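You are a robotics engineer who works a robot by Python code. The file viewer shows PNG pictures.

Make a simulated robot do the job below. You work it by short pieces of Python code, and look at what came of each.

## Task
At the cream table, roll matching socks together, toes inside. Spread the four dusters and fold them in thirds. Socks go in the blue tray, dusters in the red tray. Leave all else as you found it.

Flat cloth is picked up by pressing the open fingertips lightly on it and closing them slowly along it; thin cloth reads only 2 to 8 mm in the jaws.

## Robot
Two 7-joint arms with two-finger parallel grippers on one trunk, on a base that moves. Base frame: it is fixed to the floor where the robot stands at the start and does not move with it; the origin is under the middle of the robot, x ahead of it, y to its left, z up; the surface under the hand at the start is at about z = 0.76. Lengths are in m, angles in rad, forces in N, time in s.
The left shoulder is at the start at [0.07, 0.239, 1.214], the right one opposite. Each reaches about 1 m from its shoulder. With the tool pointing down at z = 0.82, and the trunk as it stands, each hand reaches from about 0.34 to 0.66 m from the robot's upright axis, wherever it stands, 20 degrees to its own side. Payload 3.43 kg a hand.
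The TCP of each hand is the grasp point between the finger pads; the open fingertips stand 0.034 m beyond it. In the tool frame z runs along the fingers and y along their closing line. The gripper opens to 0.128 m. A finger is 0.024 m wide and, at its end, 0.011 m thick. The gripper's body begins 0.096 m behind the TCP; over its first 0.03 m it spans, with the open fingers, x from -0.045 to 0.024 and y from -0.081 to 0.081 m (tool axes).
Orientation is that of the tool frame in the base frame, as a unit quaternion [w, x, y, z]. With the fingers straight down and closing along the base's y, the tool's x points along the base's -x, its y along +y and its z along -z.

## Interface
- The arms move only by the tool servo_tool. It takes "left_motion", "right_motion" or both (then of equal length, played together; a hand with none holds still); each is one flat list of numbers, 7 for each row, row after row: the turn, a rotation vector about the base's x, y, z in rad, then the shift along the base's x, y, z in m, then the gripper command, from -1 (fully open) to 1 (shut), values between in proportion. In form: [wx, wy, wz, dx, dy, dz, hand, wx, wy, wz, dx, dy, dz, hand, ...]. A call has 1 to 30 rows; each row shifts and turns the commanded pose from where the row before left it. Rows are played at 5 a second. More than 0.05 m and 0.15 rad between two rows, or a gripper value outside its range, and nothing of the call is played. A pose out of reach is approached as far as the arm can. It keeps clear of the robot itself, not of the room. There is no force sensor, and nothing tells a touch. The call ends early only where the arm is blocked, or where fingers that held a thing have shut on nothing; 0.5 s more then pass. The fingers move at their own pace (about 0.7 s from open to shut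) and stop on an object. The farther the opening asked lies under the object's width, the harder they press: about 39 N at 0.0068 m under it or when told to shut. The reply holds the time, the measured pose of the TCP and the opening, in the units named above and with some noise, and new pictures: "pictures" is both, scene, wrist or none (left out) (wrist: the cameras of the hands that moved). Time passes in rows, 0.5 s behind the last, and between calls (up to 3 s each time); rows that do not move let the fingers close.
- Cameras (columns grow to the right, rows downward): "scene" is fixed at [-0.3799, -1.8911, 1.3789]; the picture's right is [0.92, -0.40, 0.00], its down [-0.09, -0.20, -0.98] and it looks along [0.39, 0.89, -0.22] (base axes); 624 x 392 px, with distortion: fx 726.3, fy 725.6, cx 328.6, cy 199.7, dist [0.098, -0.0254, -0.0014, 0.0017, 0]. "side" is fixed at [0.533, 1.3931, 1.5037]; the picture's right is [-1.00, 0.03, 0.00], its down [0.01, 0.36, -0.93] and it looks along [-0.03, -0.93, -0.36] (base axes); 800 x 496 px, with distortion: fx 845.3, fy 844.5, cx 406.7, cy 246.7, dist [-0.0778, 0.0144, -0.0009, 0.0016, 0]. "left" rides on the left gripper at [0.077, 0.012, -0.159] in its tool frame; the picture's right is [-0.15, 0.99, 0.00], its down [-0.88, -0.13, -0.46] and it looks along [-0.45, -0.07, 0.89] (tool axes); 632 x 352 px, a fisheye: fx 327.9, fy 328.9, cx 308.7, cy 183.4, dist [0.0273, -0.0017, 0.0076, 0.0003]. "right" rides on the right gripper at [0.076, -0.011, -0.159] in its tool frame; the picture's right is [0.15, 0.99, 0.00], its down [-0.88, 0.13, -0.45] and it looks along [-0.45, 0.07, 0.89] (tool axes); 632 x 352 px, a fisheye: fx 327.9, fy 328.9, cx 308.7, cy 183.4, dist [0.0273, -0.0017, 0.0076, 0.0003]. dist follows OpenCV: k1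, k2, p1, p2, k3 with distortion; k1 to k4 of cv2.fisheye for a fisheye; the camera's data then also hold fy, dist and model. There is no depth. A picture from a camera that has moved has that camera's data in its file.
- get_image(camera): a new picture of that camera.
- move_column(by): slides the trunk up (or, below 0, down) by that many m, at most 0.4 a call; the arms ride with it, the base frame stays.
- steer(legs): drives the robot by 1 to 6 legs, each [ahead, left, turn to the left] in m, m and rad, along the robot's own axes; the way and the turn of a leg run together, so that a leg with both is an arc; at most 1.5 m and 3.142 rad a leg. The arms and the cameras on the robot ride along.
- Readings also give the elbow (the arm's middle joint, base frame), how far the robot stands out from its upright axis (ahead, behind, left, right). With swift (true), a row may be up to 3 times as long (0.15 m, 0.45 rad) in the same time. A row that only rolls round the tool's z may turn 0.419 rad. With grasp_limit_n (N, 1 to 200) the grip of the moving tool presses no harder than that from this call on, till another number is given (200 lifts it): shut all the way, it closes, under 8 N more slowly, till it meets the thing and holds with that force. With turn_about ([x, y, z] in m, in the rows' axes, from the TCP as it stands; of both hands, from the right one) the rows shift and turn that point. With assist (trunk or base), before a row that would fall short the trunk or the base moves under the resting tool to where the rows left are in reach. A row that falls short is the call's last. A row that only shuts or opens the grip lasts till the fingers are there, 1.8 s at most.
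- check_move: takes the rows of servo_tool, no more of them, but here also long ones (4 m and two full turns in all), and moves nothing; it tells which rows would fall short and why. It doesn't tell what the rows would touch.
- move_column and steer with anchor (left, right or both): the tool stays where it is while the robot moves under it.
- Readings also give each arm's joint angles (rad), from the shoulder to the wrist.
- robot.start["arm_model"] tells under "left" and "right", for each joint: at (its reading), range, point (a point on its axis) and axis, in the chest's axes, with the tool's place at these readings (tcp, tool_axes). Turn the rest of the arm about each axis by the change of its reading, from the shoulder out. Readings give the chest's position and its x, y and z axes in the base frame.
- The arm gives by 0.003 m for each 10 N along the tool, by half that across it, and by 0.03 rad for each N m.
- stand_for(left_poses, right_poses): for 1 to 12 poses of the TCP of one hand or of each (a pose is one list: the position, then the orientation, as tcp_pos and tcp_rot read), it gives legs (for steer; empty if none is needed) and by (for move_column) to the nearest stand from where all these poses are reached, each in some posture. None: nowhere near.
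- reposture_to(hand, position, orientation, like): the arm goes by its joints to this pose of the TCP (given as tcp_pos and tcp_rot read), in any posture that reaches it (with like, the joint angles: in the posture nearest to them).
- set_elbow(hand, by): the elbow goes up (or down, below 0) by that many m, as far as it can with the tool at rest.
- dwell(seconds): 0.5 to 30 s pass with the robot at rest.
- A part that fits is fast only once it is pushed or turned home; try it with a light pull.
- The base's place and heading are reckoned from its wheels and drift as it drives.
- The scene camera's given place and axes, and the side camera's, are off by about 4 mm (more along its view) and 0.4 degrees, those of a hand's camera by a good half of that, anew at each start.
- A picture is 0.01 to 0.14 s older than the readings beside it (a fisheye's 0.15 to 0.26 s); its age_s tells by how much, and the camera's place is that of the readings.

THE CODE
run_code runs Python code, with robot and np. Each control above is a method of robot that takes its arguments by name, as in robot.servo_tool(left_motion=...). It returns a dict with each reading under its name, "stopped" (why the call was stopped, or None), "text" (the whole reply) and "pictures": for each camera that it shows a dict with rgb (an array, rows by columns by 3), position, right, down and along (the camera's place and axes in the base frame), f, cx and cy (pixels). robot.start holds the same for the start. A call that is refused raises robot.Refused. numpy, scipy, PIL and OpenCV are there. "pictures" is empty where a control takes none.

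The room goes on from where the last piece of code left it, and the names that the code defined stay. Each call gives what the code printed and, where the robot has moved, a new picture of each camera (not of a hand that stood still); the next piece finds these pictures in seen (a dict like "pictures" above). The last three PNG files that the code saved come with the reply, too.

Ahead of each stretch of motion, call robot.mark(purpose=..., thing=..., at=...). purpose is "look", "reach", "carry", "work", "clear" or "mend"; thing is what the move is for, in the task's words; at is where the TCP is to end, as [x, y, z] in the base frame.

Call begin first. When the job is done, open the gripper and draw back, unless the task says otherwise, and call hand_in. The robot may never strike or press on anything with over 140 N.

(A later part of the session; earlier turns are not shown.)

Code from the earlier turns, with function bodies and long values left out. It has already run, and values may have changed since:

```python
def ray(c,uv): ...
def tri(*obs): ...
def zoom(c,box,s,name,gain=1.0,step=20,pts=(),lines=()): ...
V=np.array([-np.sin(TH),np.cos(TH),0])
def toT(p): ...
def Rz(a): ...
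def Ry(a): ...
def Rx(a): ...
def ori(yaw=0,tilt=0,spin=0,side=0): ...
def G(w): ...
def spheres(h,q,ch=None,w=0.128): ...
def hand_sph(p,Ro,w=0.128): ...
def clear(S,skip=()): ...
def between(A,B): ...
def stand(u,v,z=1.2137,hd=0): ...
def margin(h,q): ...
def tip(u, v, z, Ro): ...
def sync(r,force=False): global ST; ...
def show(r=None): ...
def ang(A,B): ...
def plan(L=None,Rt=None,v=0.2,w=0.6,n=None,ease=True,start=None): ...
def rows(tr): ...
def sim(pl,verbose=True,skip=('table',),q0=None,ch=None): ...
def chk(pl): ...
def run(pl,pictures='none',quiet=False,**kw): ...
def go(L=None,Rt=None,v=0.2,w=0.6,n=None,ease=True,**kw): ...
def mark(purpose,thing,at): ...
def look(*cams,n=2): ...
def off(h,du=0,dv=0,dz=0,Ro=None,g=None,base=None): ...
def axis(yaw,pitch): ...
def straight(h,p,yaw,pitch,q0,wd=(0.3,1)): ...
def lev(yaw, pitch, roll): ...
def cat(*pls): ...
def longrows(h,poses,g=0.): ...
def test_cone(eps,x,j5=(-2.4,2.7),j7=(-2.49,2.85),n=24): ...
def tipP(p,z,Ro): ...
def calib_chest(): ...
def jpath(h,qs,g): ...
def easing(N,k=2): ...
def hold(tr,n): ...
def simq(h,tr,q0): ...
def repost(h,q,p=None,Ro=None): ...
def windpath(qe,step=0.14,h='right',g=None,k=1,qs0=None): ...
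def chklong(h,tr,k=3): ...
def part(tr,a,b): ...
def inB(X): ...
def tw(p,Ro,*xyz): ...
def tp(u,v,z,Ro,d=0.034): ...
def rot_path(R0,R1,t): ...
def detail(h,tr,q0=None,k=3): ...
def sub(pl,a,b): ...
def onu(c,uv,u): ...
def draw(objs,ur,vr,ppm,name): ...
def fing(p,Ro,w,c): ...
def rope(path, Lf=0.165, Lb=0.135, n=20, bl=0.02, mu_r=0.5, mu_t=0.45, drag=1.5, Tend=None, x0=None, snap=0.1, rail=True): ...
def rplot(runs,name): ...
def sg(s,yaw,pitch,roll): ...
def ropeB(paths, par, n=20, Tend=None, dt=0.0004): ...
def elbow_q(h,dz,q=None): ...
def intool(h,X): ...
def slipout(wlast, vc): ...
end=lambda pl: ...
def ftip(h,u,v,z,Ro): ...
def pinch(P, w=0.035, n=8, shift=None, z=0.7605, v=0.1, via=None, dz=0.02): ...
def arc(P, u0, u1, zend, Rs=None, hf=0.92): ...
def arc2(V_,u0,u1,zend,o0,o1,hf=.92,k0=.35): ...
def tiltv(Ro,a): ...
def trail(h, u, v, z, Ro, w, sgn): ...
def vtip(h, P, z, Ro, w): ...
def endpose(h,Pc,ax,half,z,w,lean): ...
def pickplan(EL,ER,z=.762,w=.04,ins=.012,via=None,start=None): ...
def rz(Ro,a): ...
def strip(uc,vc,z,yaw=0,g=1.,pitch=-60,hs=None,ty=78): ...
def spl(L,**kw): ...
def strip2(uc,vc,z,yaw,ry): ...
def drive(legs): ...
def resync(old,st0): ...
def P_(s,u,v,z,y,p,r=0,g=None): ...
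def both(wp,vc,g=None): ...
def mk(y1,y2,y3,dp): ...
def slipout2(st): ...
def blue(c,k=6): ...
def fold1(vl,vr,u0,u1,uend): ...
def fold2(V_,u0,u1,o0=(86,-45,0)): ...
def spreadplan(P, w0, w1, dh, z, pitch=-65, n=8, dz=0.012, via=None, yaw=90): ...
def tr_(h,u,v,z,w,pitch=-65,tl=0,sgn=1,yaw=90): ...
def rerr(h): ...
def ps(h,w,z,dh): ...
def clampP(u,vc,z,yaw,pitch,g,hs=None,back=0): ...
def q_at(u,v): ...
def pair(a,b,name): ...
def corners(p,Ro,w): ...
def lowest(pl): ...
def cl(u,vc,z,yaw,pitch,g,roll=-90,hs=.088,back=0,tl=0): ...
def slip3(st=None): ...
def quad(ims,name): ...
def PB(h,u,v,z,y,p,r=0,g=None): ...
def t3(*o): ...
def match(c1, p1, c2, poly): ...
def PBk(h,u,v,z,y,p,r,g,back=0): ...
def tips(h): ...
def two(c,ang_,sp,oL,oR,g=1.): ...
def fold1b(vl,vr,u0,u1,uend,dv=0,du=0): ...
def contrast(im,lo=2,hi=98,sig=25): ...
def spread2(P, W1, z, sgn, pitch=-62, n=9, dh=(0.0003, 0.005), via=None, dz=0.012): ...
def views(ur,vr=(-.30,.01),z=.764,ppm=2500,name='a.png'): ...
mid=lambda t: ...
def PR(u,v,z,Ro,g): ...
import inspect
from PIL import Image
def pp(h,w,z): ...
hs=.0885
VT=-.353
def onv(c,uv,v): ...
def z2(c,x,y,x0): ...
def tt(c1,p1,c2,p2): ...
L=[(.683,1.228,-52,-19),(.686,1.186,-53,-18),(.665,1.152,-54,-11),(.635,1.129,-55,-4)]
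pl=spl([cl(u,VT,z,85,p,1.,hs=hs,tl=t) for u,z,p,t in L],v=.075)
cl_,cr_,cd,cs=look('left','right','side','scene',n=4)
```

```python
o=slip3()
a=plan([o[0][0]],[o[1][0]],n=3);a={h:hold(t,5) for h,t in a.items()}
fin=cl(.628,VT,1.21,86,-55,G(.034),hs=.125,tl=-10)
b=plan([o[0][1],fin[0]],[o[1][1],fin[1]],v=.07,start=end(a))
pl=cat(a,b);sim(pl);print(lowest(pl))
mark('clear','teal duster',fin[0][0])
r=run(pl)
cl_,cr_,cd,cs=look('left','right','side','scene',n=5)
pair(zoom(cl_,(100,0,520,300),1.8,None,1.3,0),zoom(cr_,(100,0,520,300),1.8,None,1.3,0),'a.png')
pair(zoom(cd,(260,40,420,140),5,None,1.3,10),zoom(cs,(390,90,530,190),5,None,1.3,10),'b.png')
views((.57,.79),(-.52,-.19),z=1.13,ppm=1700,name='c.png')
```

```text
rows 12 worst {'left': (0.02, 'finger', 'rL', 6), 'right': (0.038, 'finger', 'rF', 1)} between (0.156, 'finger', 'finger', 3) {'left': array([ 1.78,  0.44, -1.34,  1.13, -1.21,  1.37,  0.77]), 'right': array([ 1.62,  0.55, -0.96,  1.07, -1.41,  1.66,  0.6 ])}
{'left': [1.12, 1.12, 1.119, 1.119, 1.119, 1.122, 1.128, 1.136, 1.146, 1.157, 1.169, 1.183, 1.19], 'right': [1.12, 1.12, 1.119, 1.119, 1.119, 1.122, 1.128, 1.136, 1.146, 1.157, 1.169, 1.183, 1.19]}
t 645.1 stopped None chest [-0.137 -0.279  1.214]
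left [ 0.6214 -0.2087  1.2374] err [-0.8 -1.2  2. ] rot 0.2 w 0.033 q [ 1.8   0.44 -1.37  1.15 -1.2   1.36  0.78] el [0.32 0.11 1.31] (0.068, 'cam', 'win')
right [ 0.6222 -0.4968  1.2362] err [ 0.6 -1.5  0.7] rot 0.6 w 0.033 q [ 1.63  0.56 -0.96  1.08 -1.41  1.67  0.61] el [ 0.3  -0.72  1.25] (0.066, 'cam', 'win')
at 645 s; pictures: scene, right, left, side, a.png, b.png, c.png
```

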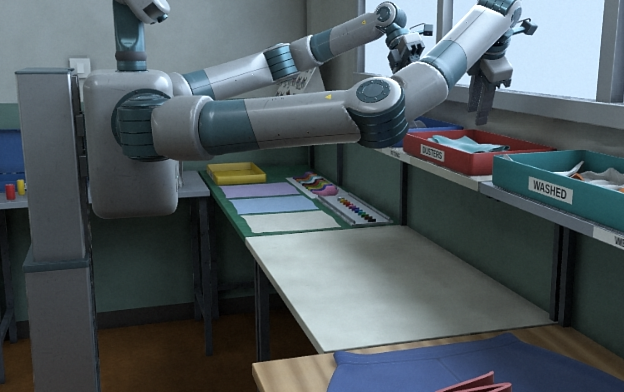

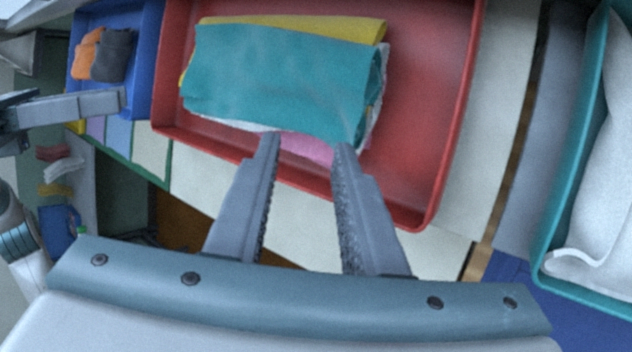

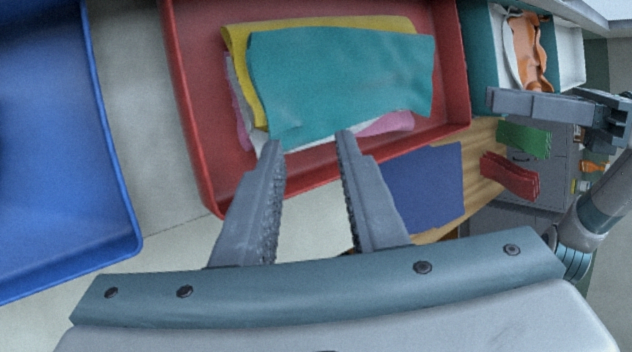

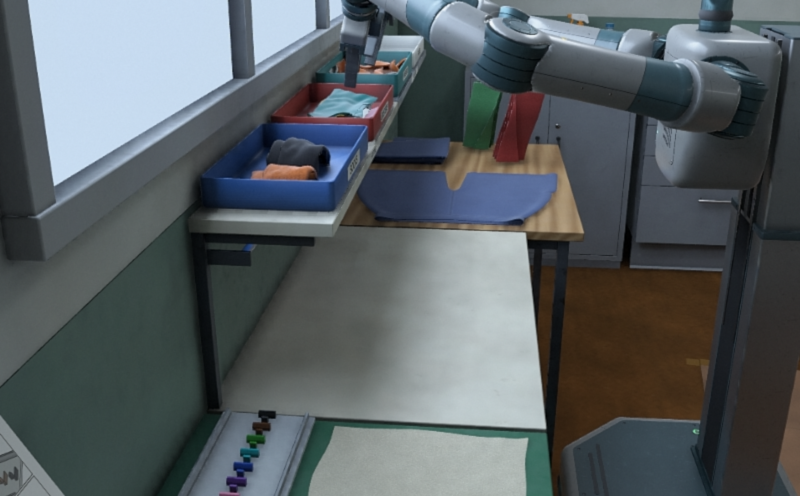

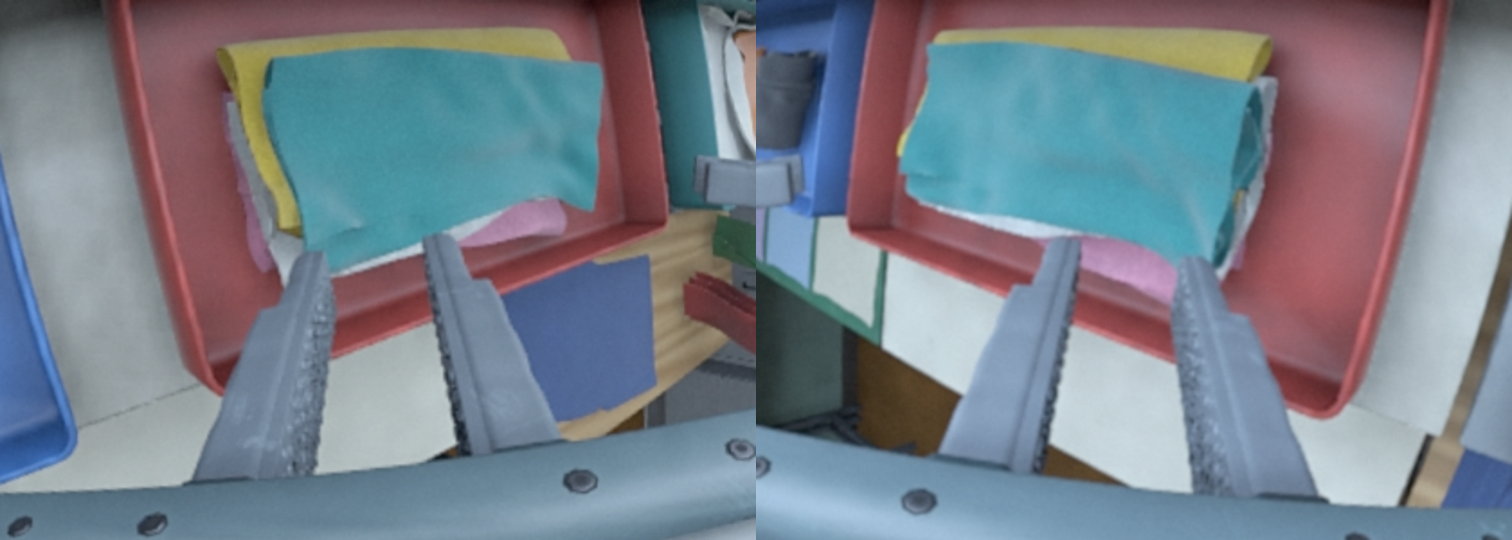

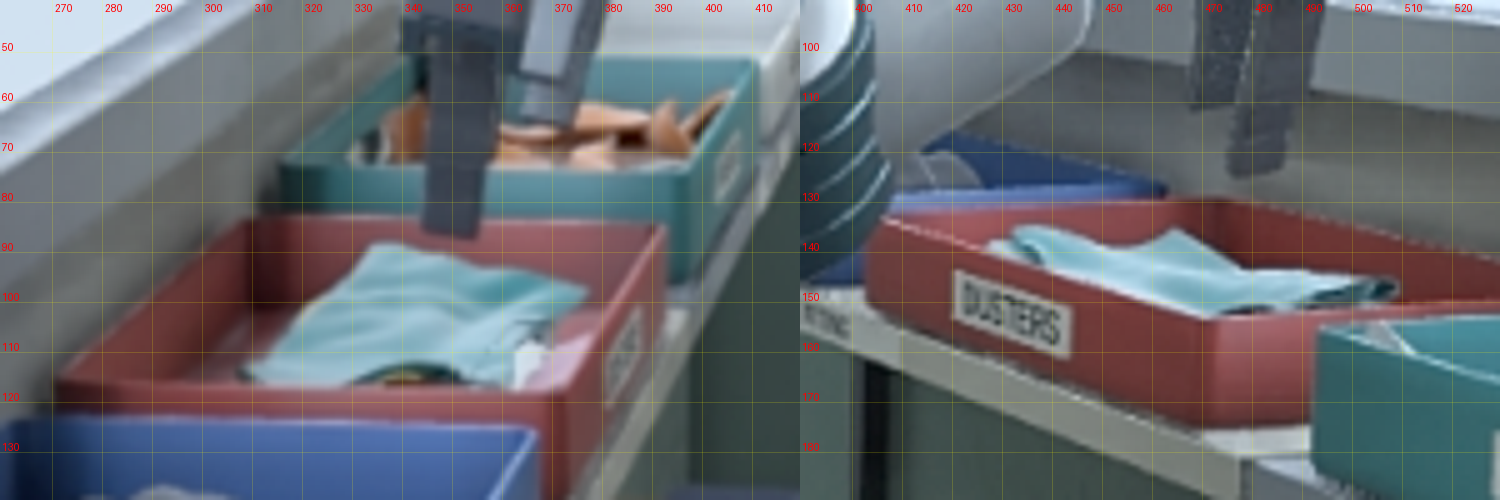

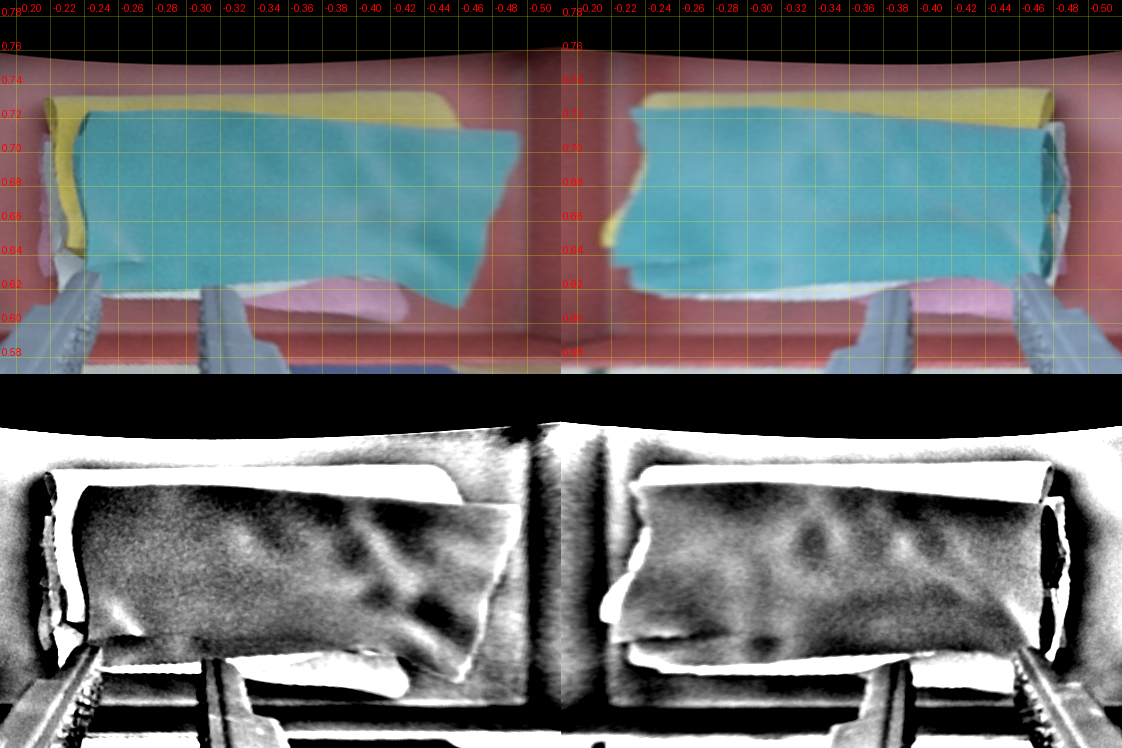

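```python
pl=spl([cl(.54,-.34,1.225,86,-54,G(.07),hs=.135,tl=-8),cl(.40,-.30,1.16,87,-52,-1.,hs=.15,tl=-4)],v=.16)
sim(pl);print(lowest(pl));chk(pl)
mark('clear','dusters in the red tray',pl['left'][0][-1])
r=run(pl)
cl_,cr_,cd,cs=look('left','right','side','scene',n=5)
pair(zoom(cd,(180,20,440,230),3.2,None,1.3,0),zoom(cs,(340,90,624,230),3,None,1.3,0),'b.png')
```

```text
rows 9 worst {'left': (0.073, 'finger', 'rL', 1), 'right': (0.076, 'finger', 'rF', 2)} between (0.205, 'finger', 'finger', 9) {'left': array([ 1.73,  0.94, -1.33,  1.99, -1.11,  1.23,  1.12]), 'right': array([ 1.4 ,  0.91, -0.87,  1.97, -1.21,  1.5 ,  1.14])}
{'left': [1.19, 1.193, 1.197, 1.196, 1.191, 1.182, 1.167, 1.147, 1.123, 1.111], 'right': [1.19, 1.194, 1.197, 1.196, 1.191, 1.182, 1.167, 1.147, 1.123, 1.111]}
every row is in reach
t 647.5 stopped None chest [-0.139 -0.278  1.214]
left [ 0.396  -0.129   1.1866] err [-1.3 -0.9  1.7] rot 0.3 w 0.1279 q [ 1.74  0.95 -1.33  2.   -1.12  1.23  1.14] el [0.2  0.29 1.27] (0.169, 'finger', 'bF')
right [ 0.3964 -0.4703  1.1857] err [-0.4 -1.6  0.7] rot 0.5 w 0.1279 q [ 1.4   0.91 -0.86  1.97 -1.21  1.51  1.15] el [ 0.21 -0.84  1.19] (0.168, 'finger', 'rF')
at 647 s; pictures: scene, right, left, side, b.png
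```

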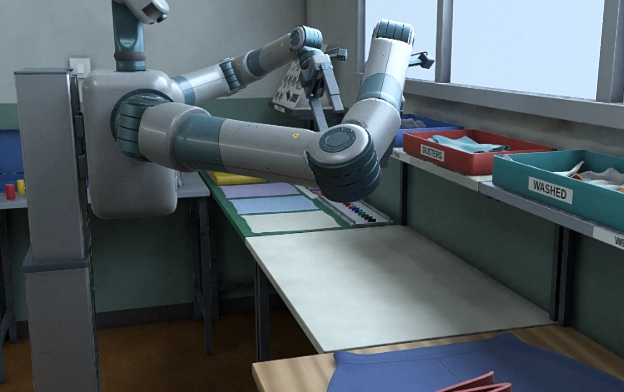

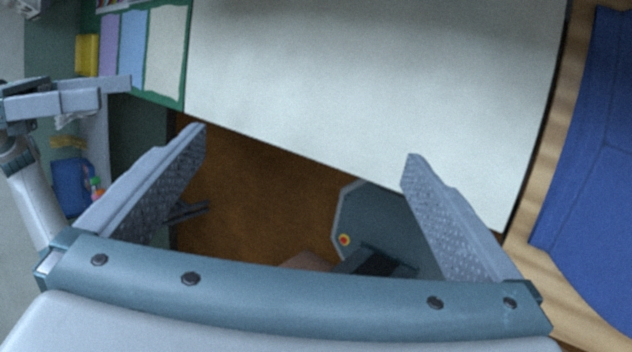

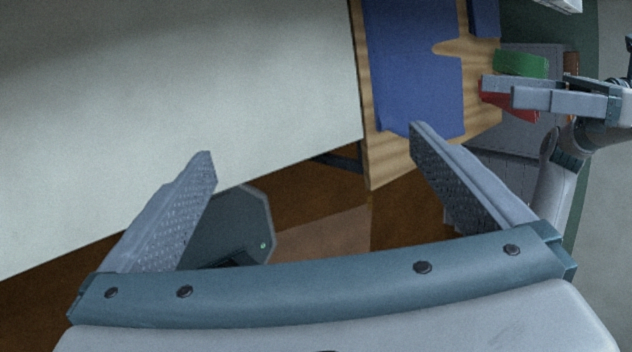

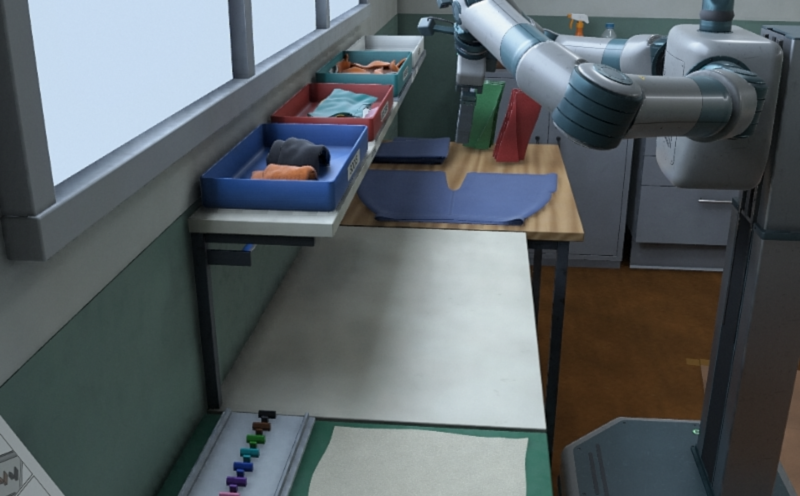

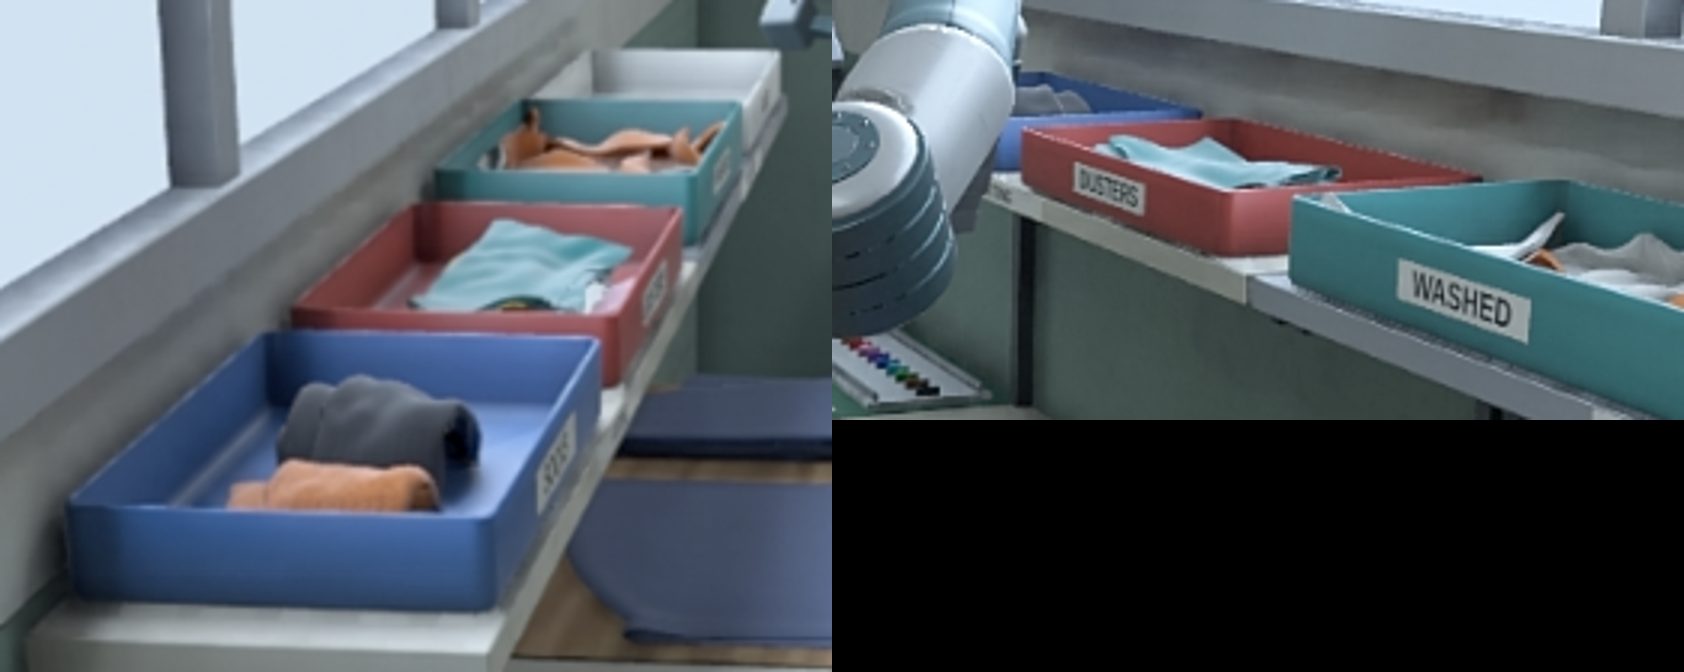

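```python
S0=robot.start['pictures'];print(list(S0))
for k,c,n in(('side',cd,'a.png'),('scene',cs,'b.png')):
    if k in S0:
        A=np.asarray(S0[k]['rgb']).astype(float);B=np.asarray(c['rgb']).astype(float)
        D=np.clip(np.abs(A-B*A.mean()/B.mean()).max(2)*4,0,255)
        Image.fromarray(np.concatenate([np.concatenate([A,B],1),np.concatenate([np.dstack([D]*3),(A+B)/2],1)],0).astype(np.uint8)).save(n)
```

```text
['scene', 'right', 'left', 'side']
at 647 s; pictures: a.png, b.png
```

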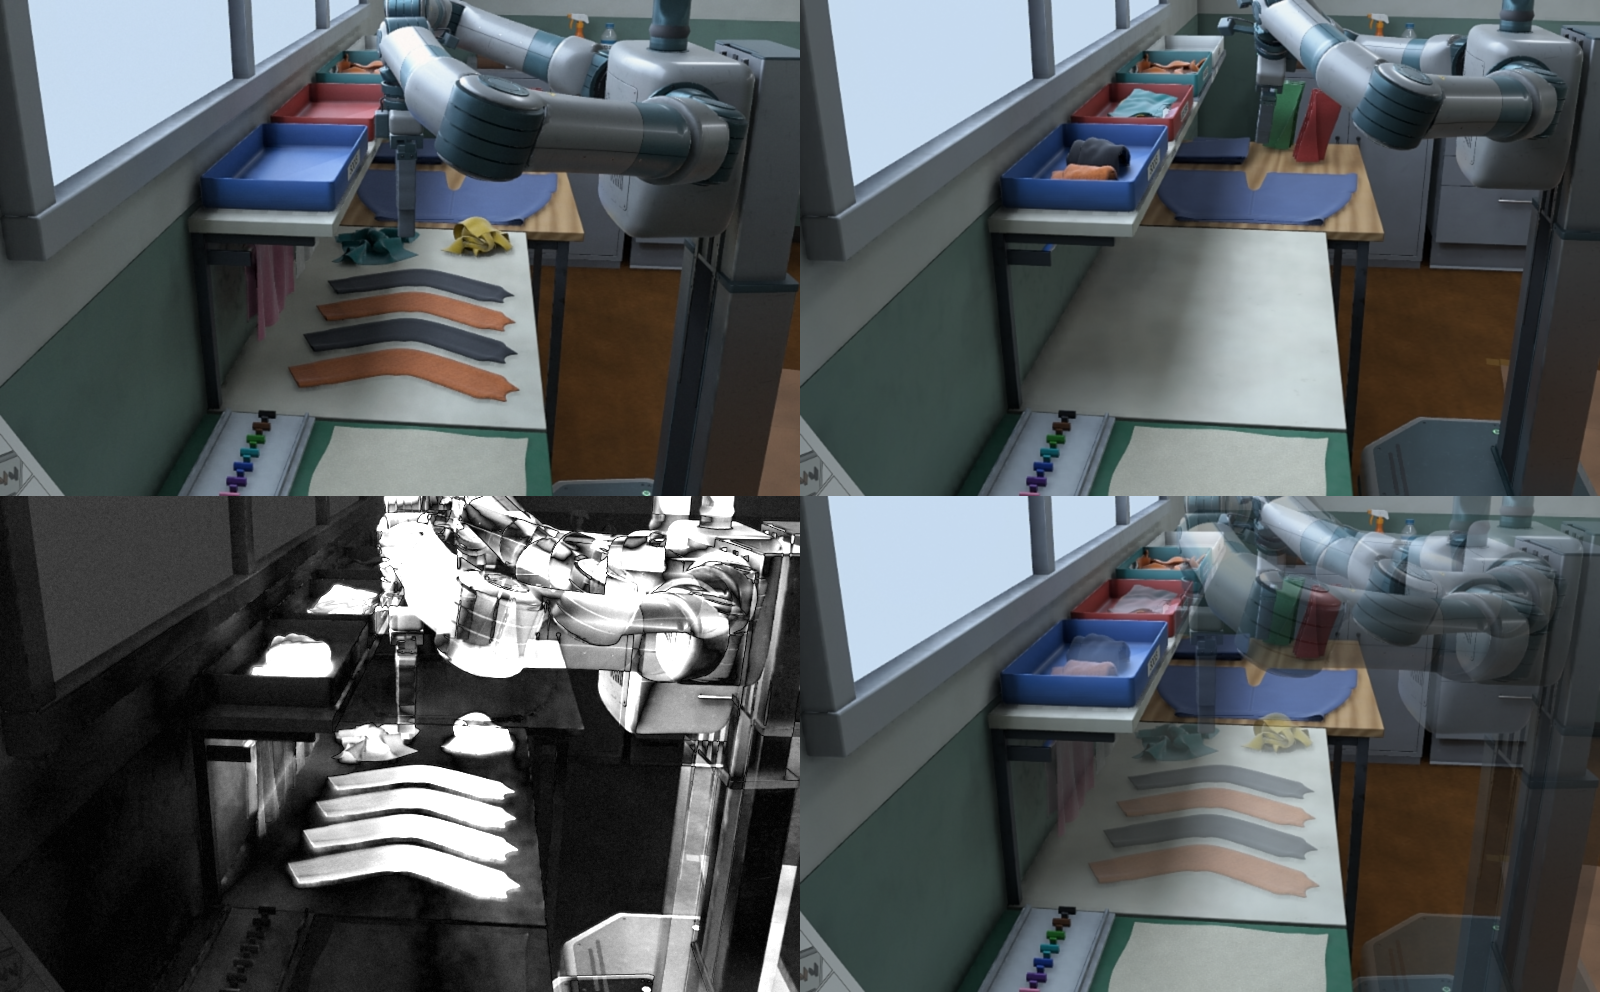

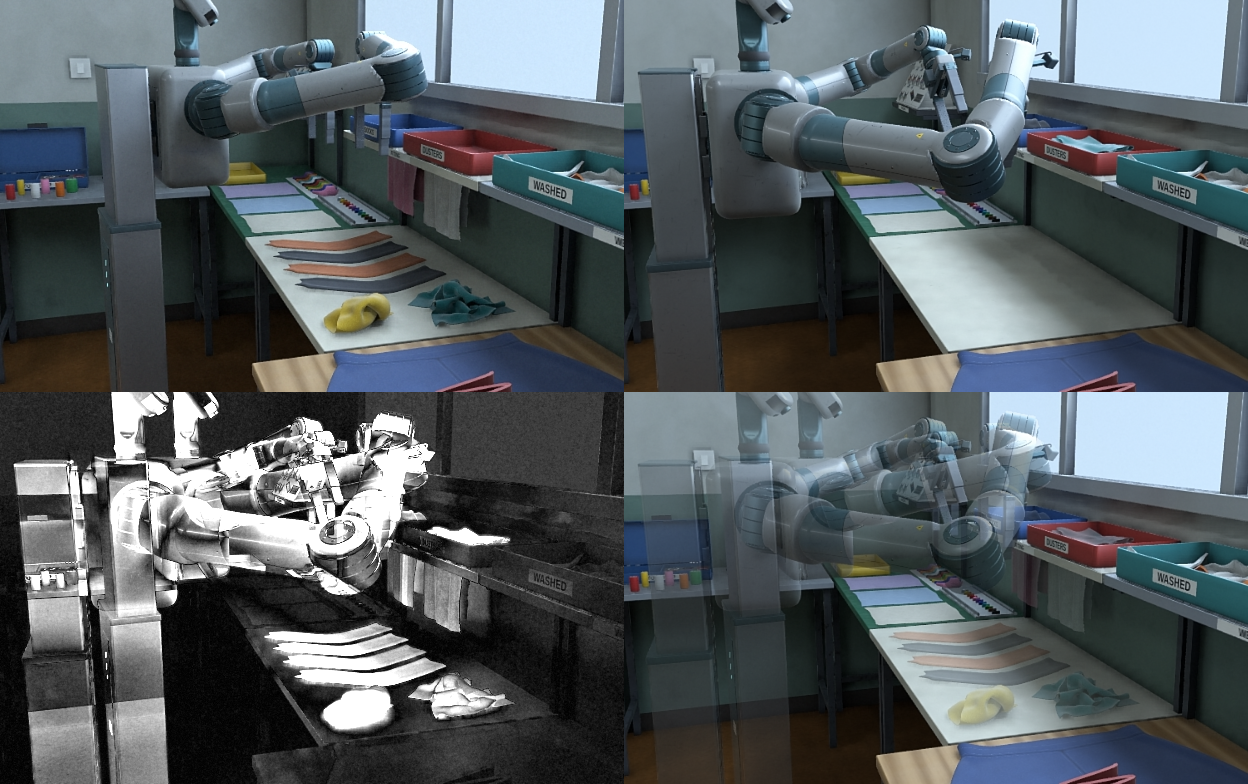

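Request:
hand_in()

```text
Handed in.
```

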